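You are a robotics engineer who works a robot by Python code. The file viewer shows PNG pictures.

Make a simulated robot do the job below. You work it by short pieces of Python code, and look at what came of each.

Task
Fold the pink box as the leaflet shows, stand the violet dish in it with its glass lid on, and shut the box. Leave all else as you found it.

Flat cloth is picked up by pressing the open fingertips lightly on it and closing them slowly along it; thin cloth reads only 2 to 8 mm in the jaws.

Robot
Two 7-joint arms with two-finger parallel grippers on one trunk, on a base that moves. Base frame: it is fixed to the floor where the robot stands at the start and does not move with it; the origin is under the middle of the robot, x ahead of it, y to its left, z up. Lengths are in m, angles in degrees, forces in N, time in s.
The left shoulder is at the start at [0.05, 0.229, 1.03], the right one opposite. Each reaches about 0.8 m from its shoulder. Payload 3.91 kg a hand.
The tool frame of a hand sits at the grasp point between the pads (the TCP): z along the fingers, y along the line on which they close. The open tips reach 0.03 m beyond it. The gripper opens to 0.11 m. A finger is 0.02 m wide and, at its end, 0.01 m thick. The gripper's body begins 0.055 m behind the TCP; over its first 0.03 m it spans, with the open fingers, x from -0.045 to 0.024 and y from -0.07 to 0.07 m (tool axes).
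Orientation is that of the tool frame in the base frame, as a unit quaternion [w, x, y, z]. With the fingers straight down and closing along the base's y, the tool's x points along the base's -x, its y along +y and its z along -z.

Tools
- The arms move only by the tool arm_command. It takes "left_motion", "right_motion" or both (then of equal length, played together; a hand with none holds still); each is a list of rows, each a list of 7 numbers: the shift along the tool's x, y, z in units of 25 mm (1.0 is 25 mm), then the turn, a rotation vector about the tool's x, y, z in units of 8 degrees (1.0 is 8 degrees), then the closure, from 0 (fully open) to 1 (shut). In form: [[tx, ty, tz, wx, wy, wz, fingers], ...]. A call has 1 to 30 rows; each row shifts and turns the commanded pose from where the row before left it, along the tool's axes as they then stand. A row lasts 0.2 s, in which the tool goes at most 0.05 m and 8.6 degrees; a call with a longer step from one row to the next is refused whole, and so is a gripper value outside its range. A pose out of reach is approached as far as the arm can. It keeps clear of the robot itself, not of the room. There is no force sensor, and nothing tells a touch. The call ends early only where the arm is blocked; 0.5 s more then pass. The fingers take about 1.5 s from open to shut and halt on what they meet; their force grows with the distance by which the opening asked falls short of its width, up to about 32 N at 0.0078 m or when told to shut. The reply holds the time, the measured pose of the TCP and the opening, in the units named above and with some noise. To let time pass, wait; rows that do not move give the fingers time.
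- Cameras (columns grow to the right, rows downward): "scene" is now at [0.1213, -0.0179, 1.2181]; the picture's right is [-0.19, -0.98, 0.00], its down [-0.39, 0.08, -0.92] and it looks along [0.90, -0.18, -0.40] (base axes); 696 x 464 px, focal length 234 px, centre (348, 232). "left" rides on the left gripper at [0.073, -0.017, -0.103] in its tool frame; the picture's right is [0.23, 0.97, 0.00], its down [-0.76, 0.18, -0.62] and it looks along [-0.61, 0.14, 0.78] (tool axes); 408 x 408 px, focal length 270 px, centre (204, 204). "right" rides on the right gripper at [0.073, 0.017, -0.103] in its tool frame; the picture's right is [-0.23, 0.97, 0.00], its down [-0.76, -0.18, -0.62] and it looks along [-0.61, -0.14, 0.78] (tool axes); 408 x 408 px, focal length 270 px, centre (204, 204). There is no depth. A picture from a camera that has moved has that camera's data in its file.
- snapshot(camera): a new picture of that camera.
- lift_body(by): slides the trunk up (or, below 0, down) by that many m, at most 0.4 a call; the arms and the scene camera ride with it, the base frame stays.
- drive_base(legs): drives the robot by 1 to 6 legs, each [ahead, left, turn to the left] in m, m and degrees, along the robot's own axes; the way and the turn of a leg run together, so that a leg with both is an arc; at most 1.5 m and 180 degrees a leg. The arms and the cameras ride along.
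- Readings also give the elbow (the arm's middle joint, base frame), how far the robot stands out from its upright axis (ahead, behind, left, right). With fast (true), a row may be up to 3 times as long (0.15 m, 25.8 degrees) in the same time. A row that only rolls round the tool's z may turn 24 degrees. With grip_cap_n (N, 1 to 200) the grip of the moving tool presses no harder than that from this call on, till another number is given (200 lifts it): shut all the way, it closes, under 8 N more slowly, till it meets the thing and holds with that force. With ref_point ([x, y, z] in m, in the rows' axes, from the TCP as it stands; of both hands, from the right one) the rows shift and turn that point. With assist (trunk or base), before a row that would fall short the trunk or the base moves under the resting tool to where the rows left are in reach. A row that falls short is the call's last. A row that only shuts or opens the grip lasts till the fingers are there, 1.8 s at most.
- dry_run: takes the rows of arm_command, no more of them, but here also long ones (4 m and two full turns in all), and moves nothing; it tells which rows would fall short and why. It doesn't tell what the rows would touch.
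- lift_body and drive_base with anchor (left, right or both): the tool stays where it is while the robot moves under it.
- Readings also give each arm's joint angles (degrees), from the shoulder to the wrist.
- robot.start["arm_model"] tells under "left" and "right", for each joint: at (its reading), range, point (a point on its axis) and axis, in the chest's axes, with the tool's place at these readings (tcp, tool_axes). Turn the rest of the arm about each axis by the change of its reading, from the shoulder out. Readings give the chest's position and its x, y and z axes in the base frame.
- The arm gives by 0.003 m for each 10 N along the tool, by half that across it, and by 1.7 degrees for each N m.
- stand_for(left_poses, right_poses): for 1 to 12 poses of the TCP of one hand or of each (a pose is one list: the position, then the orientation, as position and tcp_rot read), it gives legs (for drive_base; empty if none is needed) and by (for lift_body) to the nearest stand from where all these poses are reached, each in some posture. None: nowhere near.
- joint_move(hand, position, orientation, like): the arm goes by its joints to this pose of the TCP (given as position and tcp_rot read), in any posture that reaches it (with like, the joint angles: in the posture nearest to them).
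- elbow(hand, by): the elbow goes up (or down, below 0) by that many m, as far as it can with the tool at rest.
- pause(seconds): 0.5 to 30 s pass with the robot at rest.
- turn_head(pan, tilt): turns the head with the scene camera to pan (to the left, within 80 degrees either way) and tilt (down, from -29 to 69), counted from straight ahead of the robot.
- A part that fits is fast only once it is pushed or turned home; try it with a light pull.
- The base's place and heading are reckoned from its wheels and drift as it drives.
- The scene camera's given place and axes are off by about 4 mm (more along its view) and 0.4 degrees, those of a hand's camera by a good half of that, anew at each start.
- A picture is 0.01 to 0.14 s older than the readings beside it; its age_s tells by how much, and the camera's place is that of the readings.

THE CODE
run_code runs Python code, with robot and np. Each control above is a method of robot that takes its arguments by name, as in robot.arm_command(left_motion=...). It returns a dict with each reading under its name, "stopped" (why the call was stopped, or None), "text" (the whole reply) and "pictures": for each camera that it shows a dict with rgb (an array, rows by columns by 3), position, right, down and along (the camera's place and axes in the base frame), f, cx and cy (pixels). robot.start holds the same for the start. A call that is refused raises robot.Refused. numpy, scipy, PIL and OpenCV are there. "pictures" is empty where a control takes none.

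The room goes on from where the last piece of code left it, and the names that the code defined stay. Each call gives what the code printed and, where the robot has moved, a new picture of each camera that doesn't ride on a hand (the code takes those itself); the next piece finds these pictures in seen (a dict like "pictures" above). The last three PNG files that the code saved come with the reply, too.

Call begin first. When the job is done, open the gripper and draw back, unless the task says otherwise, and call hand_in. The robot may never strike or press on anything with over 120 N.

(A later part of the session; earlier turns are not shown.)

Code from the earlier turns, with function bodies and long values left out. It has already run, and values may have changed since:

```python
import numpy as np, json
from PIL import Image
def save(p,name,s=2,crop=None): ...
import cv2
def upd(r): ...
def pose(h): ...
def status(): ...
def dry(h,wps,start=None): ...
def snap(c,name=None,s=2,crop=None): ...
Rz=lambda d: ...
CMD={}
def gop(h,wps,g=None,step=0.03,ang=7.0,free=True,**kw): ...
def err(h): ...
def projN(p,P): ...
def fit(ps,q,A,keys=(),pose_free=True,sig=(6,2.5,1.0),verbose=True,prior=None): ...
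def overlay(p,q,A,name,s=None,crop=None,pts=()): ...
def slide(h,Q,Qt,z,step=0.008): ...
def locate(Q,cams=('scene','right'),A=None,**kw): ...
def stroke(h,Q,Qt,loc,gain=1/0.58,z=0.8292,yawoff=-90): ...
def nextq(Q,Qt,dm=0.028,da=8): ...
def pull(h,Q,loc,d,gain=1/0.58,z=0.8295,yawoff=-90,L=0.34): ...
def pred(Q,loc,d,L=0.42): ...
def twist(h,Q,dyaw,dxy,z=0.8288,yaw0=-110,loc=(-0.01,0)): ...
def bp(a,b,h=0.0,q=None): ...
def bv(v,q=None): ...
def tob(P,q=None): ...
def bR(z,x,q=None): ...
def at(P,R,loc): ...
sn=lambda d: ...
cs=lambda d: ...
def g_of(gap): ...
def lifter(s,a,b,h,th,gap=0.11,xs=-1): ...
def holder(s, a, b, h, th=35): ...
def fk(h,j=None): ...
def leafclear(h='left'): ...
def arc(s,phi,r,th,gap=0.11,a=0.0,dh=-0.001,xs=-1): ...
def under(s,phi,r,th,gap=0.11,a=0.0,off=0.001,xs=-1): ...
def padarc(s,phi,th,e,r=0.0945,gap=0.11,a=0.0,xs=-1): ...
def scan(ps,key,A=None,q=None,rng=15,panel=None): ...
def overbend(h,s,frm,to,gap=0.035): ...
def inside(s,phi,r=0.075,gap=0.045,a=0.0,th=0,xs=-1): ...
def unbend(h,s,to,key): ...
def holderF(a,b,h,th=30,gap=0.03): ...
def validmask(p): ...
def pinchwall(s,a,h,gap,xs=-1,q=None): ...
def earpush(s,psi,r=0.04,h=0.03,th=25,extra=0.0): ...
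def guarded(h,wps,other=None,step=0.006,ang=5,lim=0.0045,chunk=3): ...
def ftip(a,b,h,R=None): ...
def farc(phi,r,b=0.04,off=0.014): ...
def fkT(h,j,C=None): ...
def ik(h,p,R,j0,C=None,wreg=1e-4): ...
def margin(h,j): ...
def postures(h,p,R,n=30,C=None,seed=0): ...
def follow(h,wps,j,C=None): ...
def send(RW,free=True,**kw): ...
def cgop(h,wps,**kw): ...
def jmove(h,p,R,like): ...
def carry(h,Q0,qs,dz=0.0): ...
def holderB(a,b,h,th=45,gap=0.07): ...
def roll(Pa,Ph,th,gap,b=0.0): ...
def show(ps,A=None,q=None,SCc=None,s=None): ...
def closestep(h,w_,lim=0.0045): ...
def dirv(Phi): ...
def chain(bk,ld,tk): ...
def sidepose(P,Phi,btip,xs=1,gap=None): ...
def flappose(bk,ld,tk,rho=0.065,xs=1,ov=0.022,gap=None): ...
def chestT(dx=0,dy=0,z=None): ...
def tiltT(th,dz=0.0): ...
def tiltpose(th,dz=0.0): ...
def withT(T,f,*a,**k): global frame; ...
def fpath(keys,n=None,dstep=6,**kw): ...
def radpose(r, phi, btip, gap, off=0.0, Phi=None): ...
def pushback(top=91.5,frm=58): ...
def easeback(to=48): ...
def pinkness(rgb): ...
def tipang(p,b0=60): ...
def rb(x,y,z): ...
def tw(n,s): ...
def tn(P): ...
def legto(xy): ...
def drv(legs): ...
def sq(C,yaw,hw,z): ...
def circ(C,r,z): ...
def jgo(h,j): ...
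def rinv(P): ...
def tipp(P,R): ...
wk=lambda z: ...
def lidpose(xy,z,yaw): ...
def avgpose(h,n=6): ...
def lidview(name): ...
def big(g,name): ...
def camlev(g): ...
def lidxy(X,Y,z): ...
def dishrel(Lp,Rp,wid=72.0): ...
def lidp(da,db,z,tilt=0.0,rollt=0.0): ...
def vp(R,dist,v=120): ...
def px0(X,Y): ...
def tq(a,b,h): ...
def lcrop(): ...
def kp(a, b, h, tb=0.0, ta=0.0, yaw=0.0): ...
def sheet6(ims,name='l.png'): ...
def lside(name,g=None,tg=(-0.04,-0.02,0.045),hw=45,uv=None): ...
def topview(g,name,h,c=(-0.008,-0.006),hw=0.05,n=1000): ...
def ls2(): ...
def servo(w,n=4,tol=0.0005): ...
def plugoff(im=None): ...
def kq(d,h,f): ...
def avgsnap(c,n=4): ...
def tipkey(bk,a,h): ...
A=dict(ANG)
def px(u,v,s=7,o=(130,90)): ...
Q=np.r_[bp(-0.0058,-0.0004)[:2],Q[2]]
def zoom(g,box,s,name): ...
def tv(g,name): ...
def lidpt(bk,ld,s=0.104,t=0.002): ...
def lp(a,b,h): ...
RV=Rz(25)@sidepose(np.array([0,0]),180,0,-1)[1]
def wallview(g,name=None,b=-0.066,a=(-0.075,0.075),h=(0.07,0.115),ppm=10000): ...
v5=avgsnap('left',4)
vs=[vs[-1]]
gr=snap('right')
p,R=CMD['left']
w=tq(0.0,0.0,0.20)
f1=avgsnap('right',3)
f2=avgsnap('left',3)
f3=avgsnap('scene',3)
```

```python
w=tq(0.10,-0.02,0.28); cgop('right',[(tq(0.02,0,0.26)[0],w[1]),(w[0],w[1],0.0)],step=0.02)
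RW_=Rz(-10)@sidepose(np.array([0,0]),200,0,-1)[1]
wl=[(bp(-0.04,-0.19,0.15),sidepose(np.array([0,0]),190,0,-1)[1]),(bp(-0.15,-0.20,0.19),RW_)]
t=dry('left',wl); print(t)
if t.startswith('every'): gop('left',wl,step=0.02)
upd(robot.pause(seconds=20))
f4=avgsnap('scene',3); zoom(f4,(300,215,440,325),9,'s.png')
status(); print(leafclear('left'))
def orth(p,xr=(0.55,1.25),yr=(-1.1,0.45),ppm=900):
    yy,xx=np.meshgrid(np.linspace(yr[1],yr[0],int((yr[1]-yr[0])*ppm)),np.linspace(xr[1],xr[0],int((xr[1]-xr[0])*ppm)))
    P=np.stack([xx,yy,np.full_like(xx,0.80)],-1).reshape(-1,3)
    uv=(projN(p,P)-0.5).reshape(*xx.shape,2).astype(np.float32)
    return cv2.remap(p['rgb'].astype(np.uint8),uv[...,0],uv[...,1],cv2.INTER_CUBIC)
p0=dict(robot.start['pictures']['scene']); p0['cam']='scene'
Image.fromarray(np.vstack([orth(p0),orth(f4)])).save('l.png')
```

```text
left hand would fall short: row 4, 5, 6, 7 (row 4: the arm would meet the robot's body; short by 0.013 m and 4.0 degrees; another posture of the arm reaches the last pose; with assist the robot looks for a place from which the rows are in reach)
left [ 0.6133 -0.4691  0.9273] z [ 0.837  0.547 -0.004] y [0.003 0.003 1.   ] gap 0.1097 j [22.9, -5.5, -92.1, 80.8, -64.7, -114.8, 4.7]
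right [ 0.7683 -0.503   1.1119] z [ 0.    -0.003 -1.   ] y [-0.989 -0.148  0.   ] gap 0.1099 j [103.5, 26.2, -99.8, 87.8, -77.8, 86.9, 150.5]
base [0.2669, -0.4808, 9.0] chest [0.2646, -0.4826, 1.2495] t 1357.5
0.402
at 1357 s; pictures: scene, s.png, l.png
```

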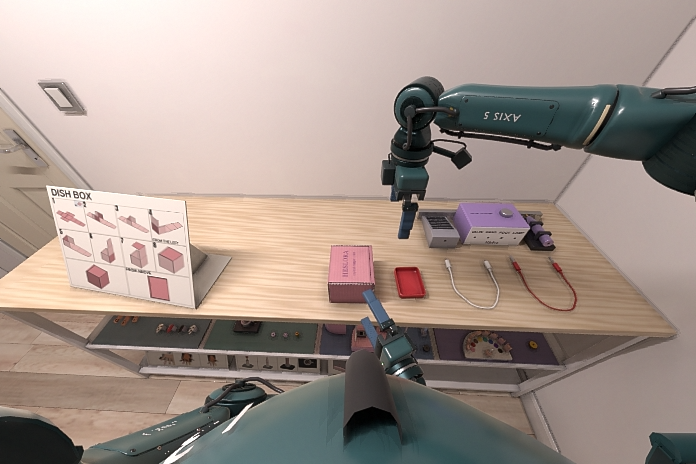

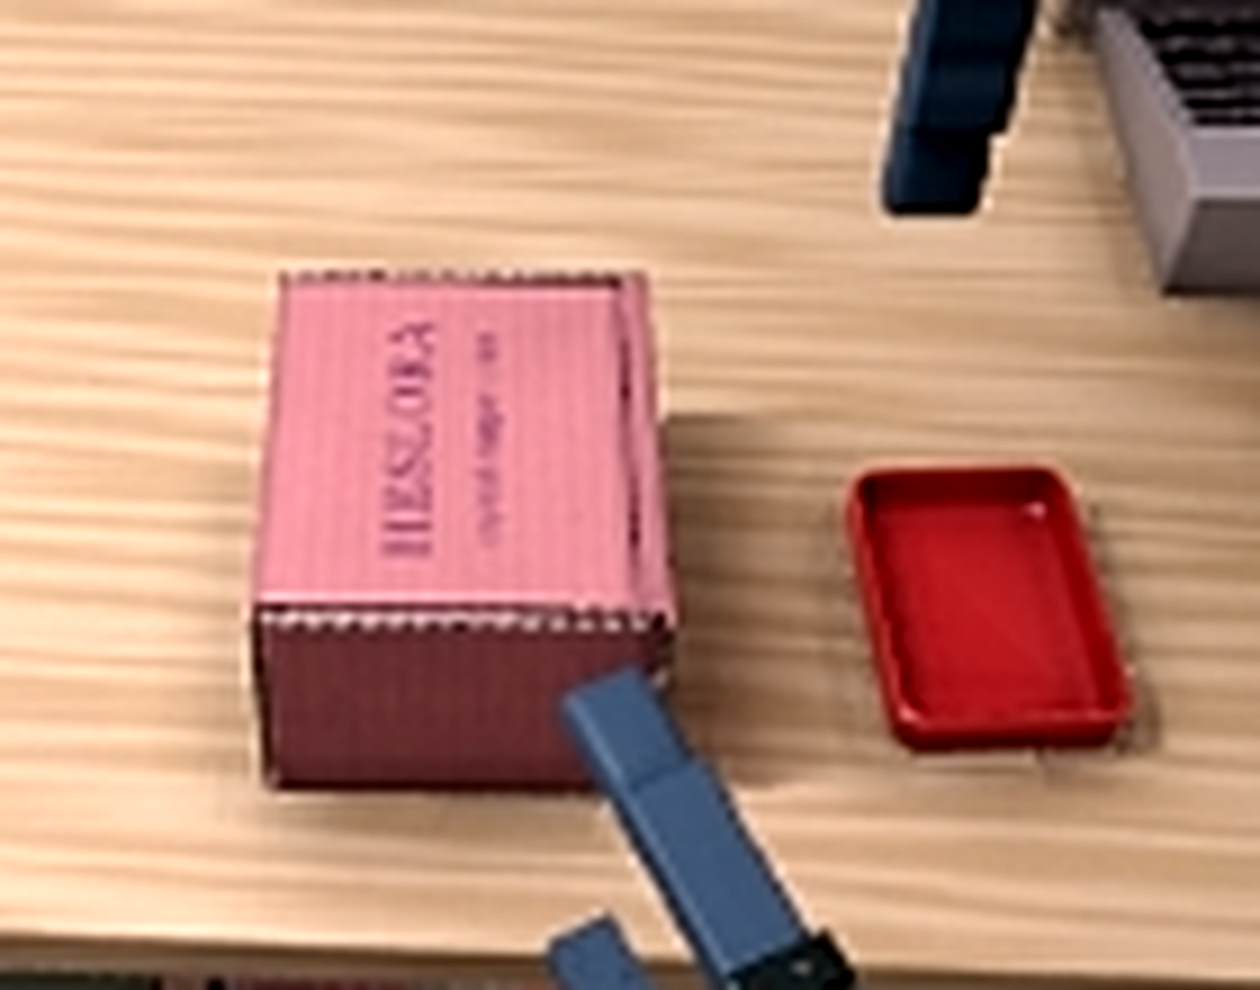

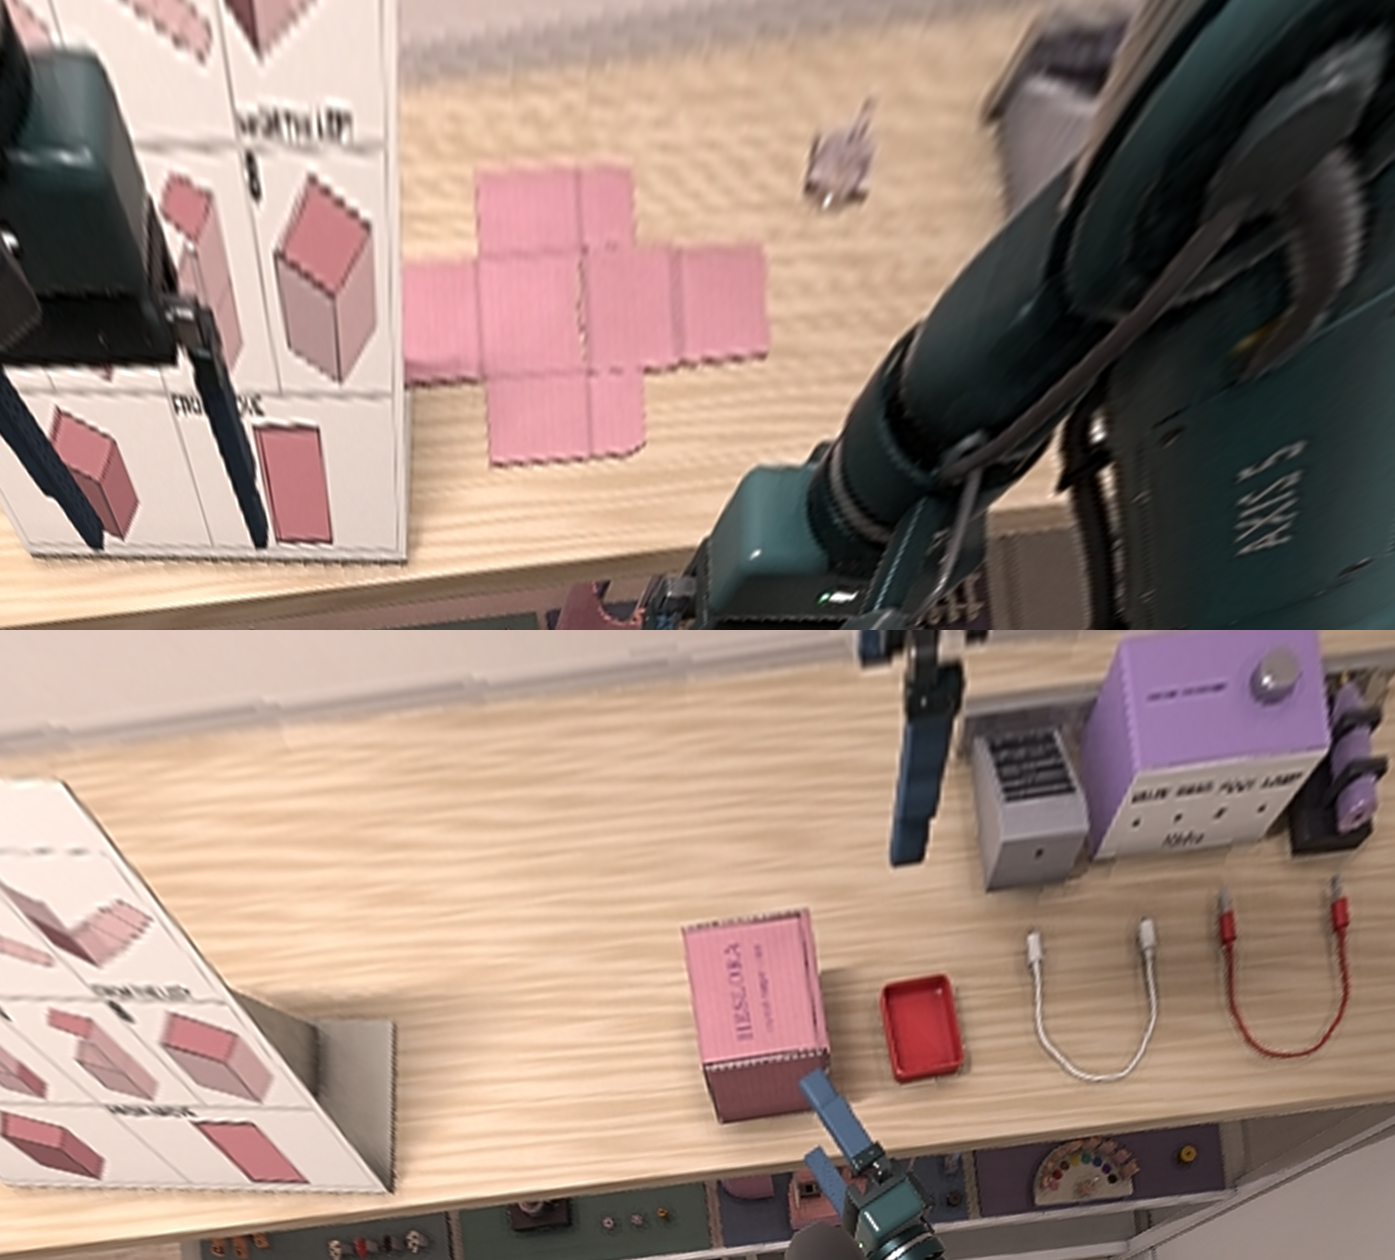

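```python
R180=sidepose(np.array([0,0]),180,0,-1)[1]
cands=[[(bp(-0.03,-0.15,0.14),Rz(10)@R180),(bp(-0.18,-0.14,0.18),Rz(0)@R180)],
       [(bp(-0.03,-0.15,0.14),Rz(0)@R180),(bp(-0.18,-0.14,0.18),Rz(-20)@R180)],
       [(bp(-0.03,-0.145,0.14),Rz(-10)@R180),(bp(-0.17,-0.13,0.18),Rz(-25)@R180)]]
for wl in cands:
    t=dry('left',wl); print(t[:160])
    if t.startswith('every'):
        gop('left',wl,step=0.02); break
upd(robot.pause(seconds=5))
status(); print(leafclear('left'), np.round(tob(pose('left')[0]),3))
f5=avgsnap('scene',3); zoom(f5,(300,215,440,325),9,'s.png')
```

```text
every row is in reach
left [ 0.6102 -0.2411  0.9833] z [ 0.99   0.139 -0.001] y [ 0.001 -0.003  1.   ] gap 0.1097 j [21.8, 54.5, -83.5, 128.0, -64.9, -78.4, 13.2]
right [ 0.7683 -0.503   1.1118] z [ 0.    -0.003 -1.   ] y [-0.989 -0.148  0.   ] gap 0.1099 j [103.5, 26.2, -99.7, 87.7, -77.8, 86.9, 150.4]
base [0.2669, -0.4808, 9.0] chest [0.2646, -0.4826, 1.249] t 1365.3
0.27 [-0.182 -0.14   0.181]
at 1365 s; pictures: scene, s.png
```

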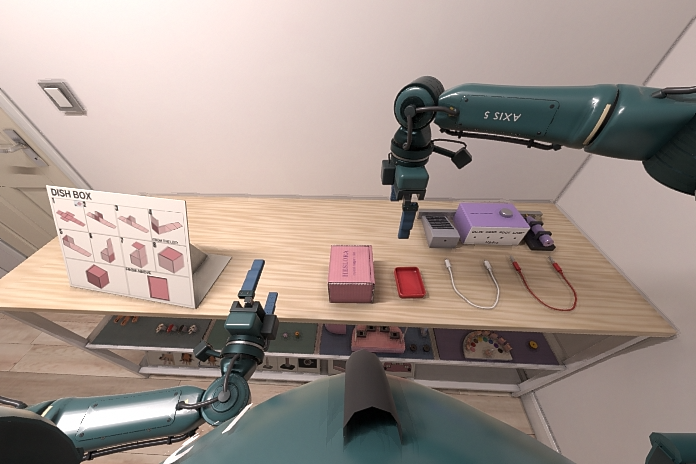

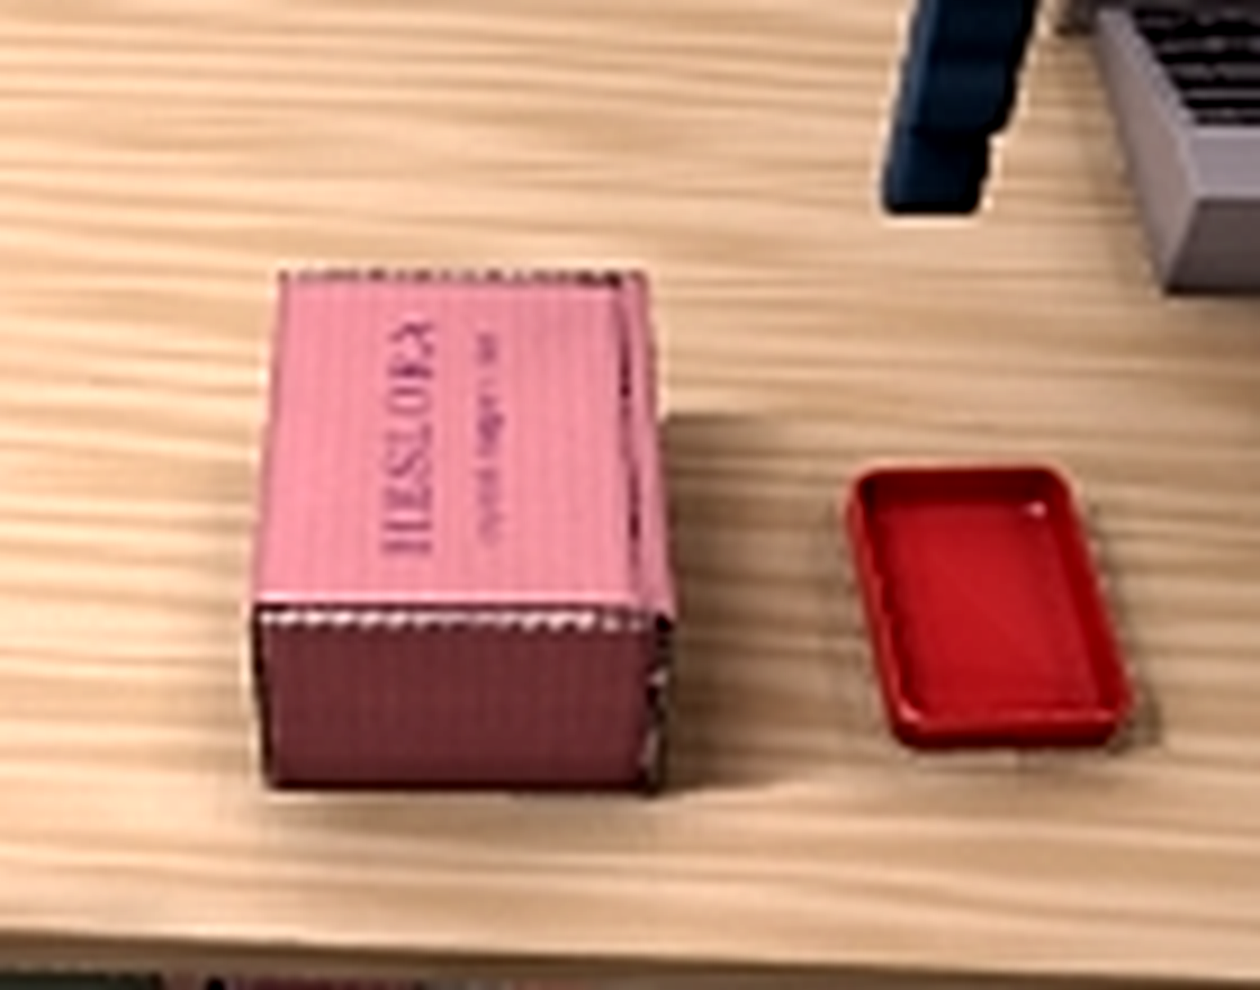

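Request:
hand_in()

```text
Handed in.
```

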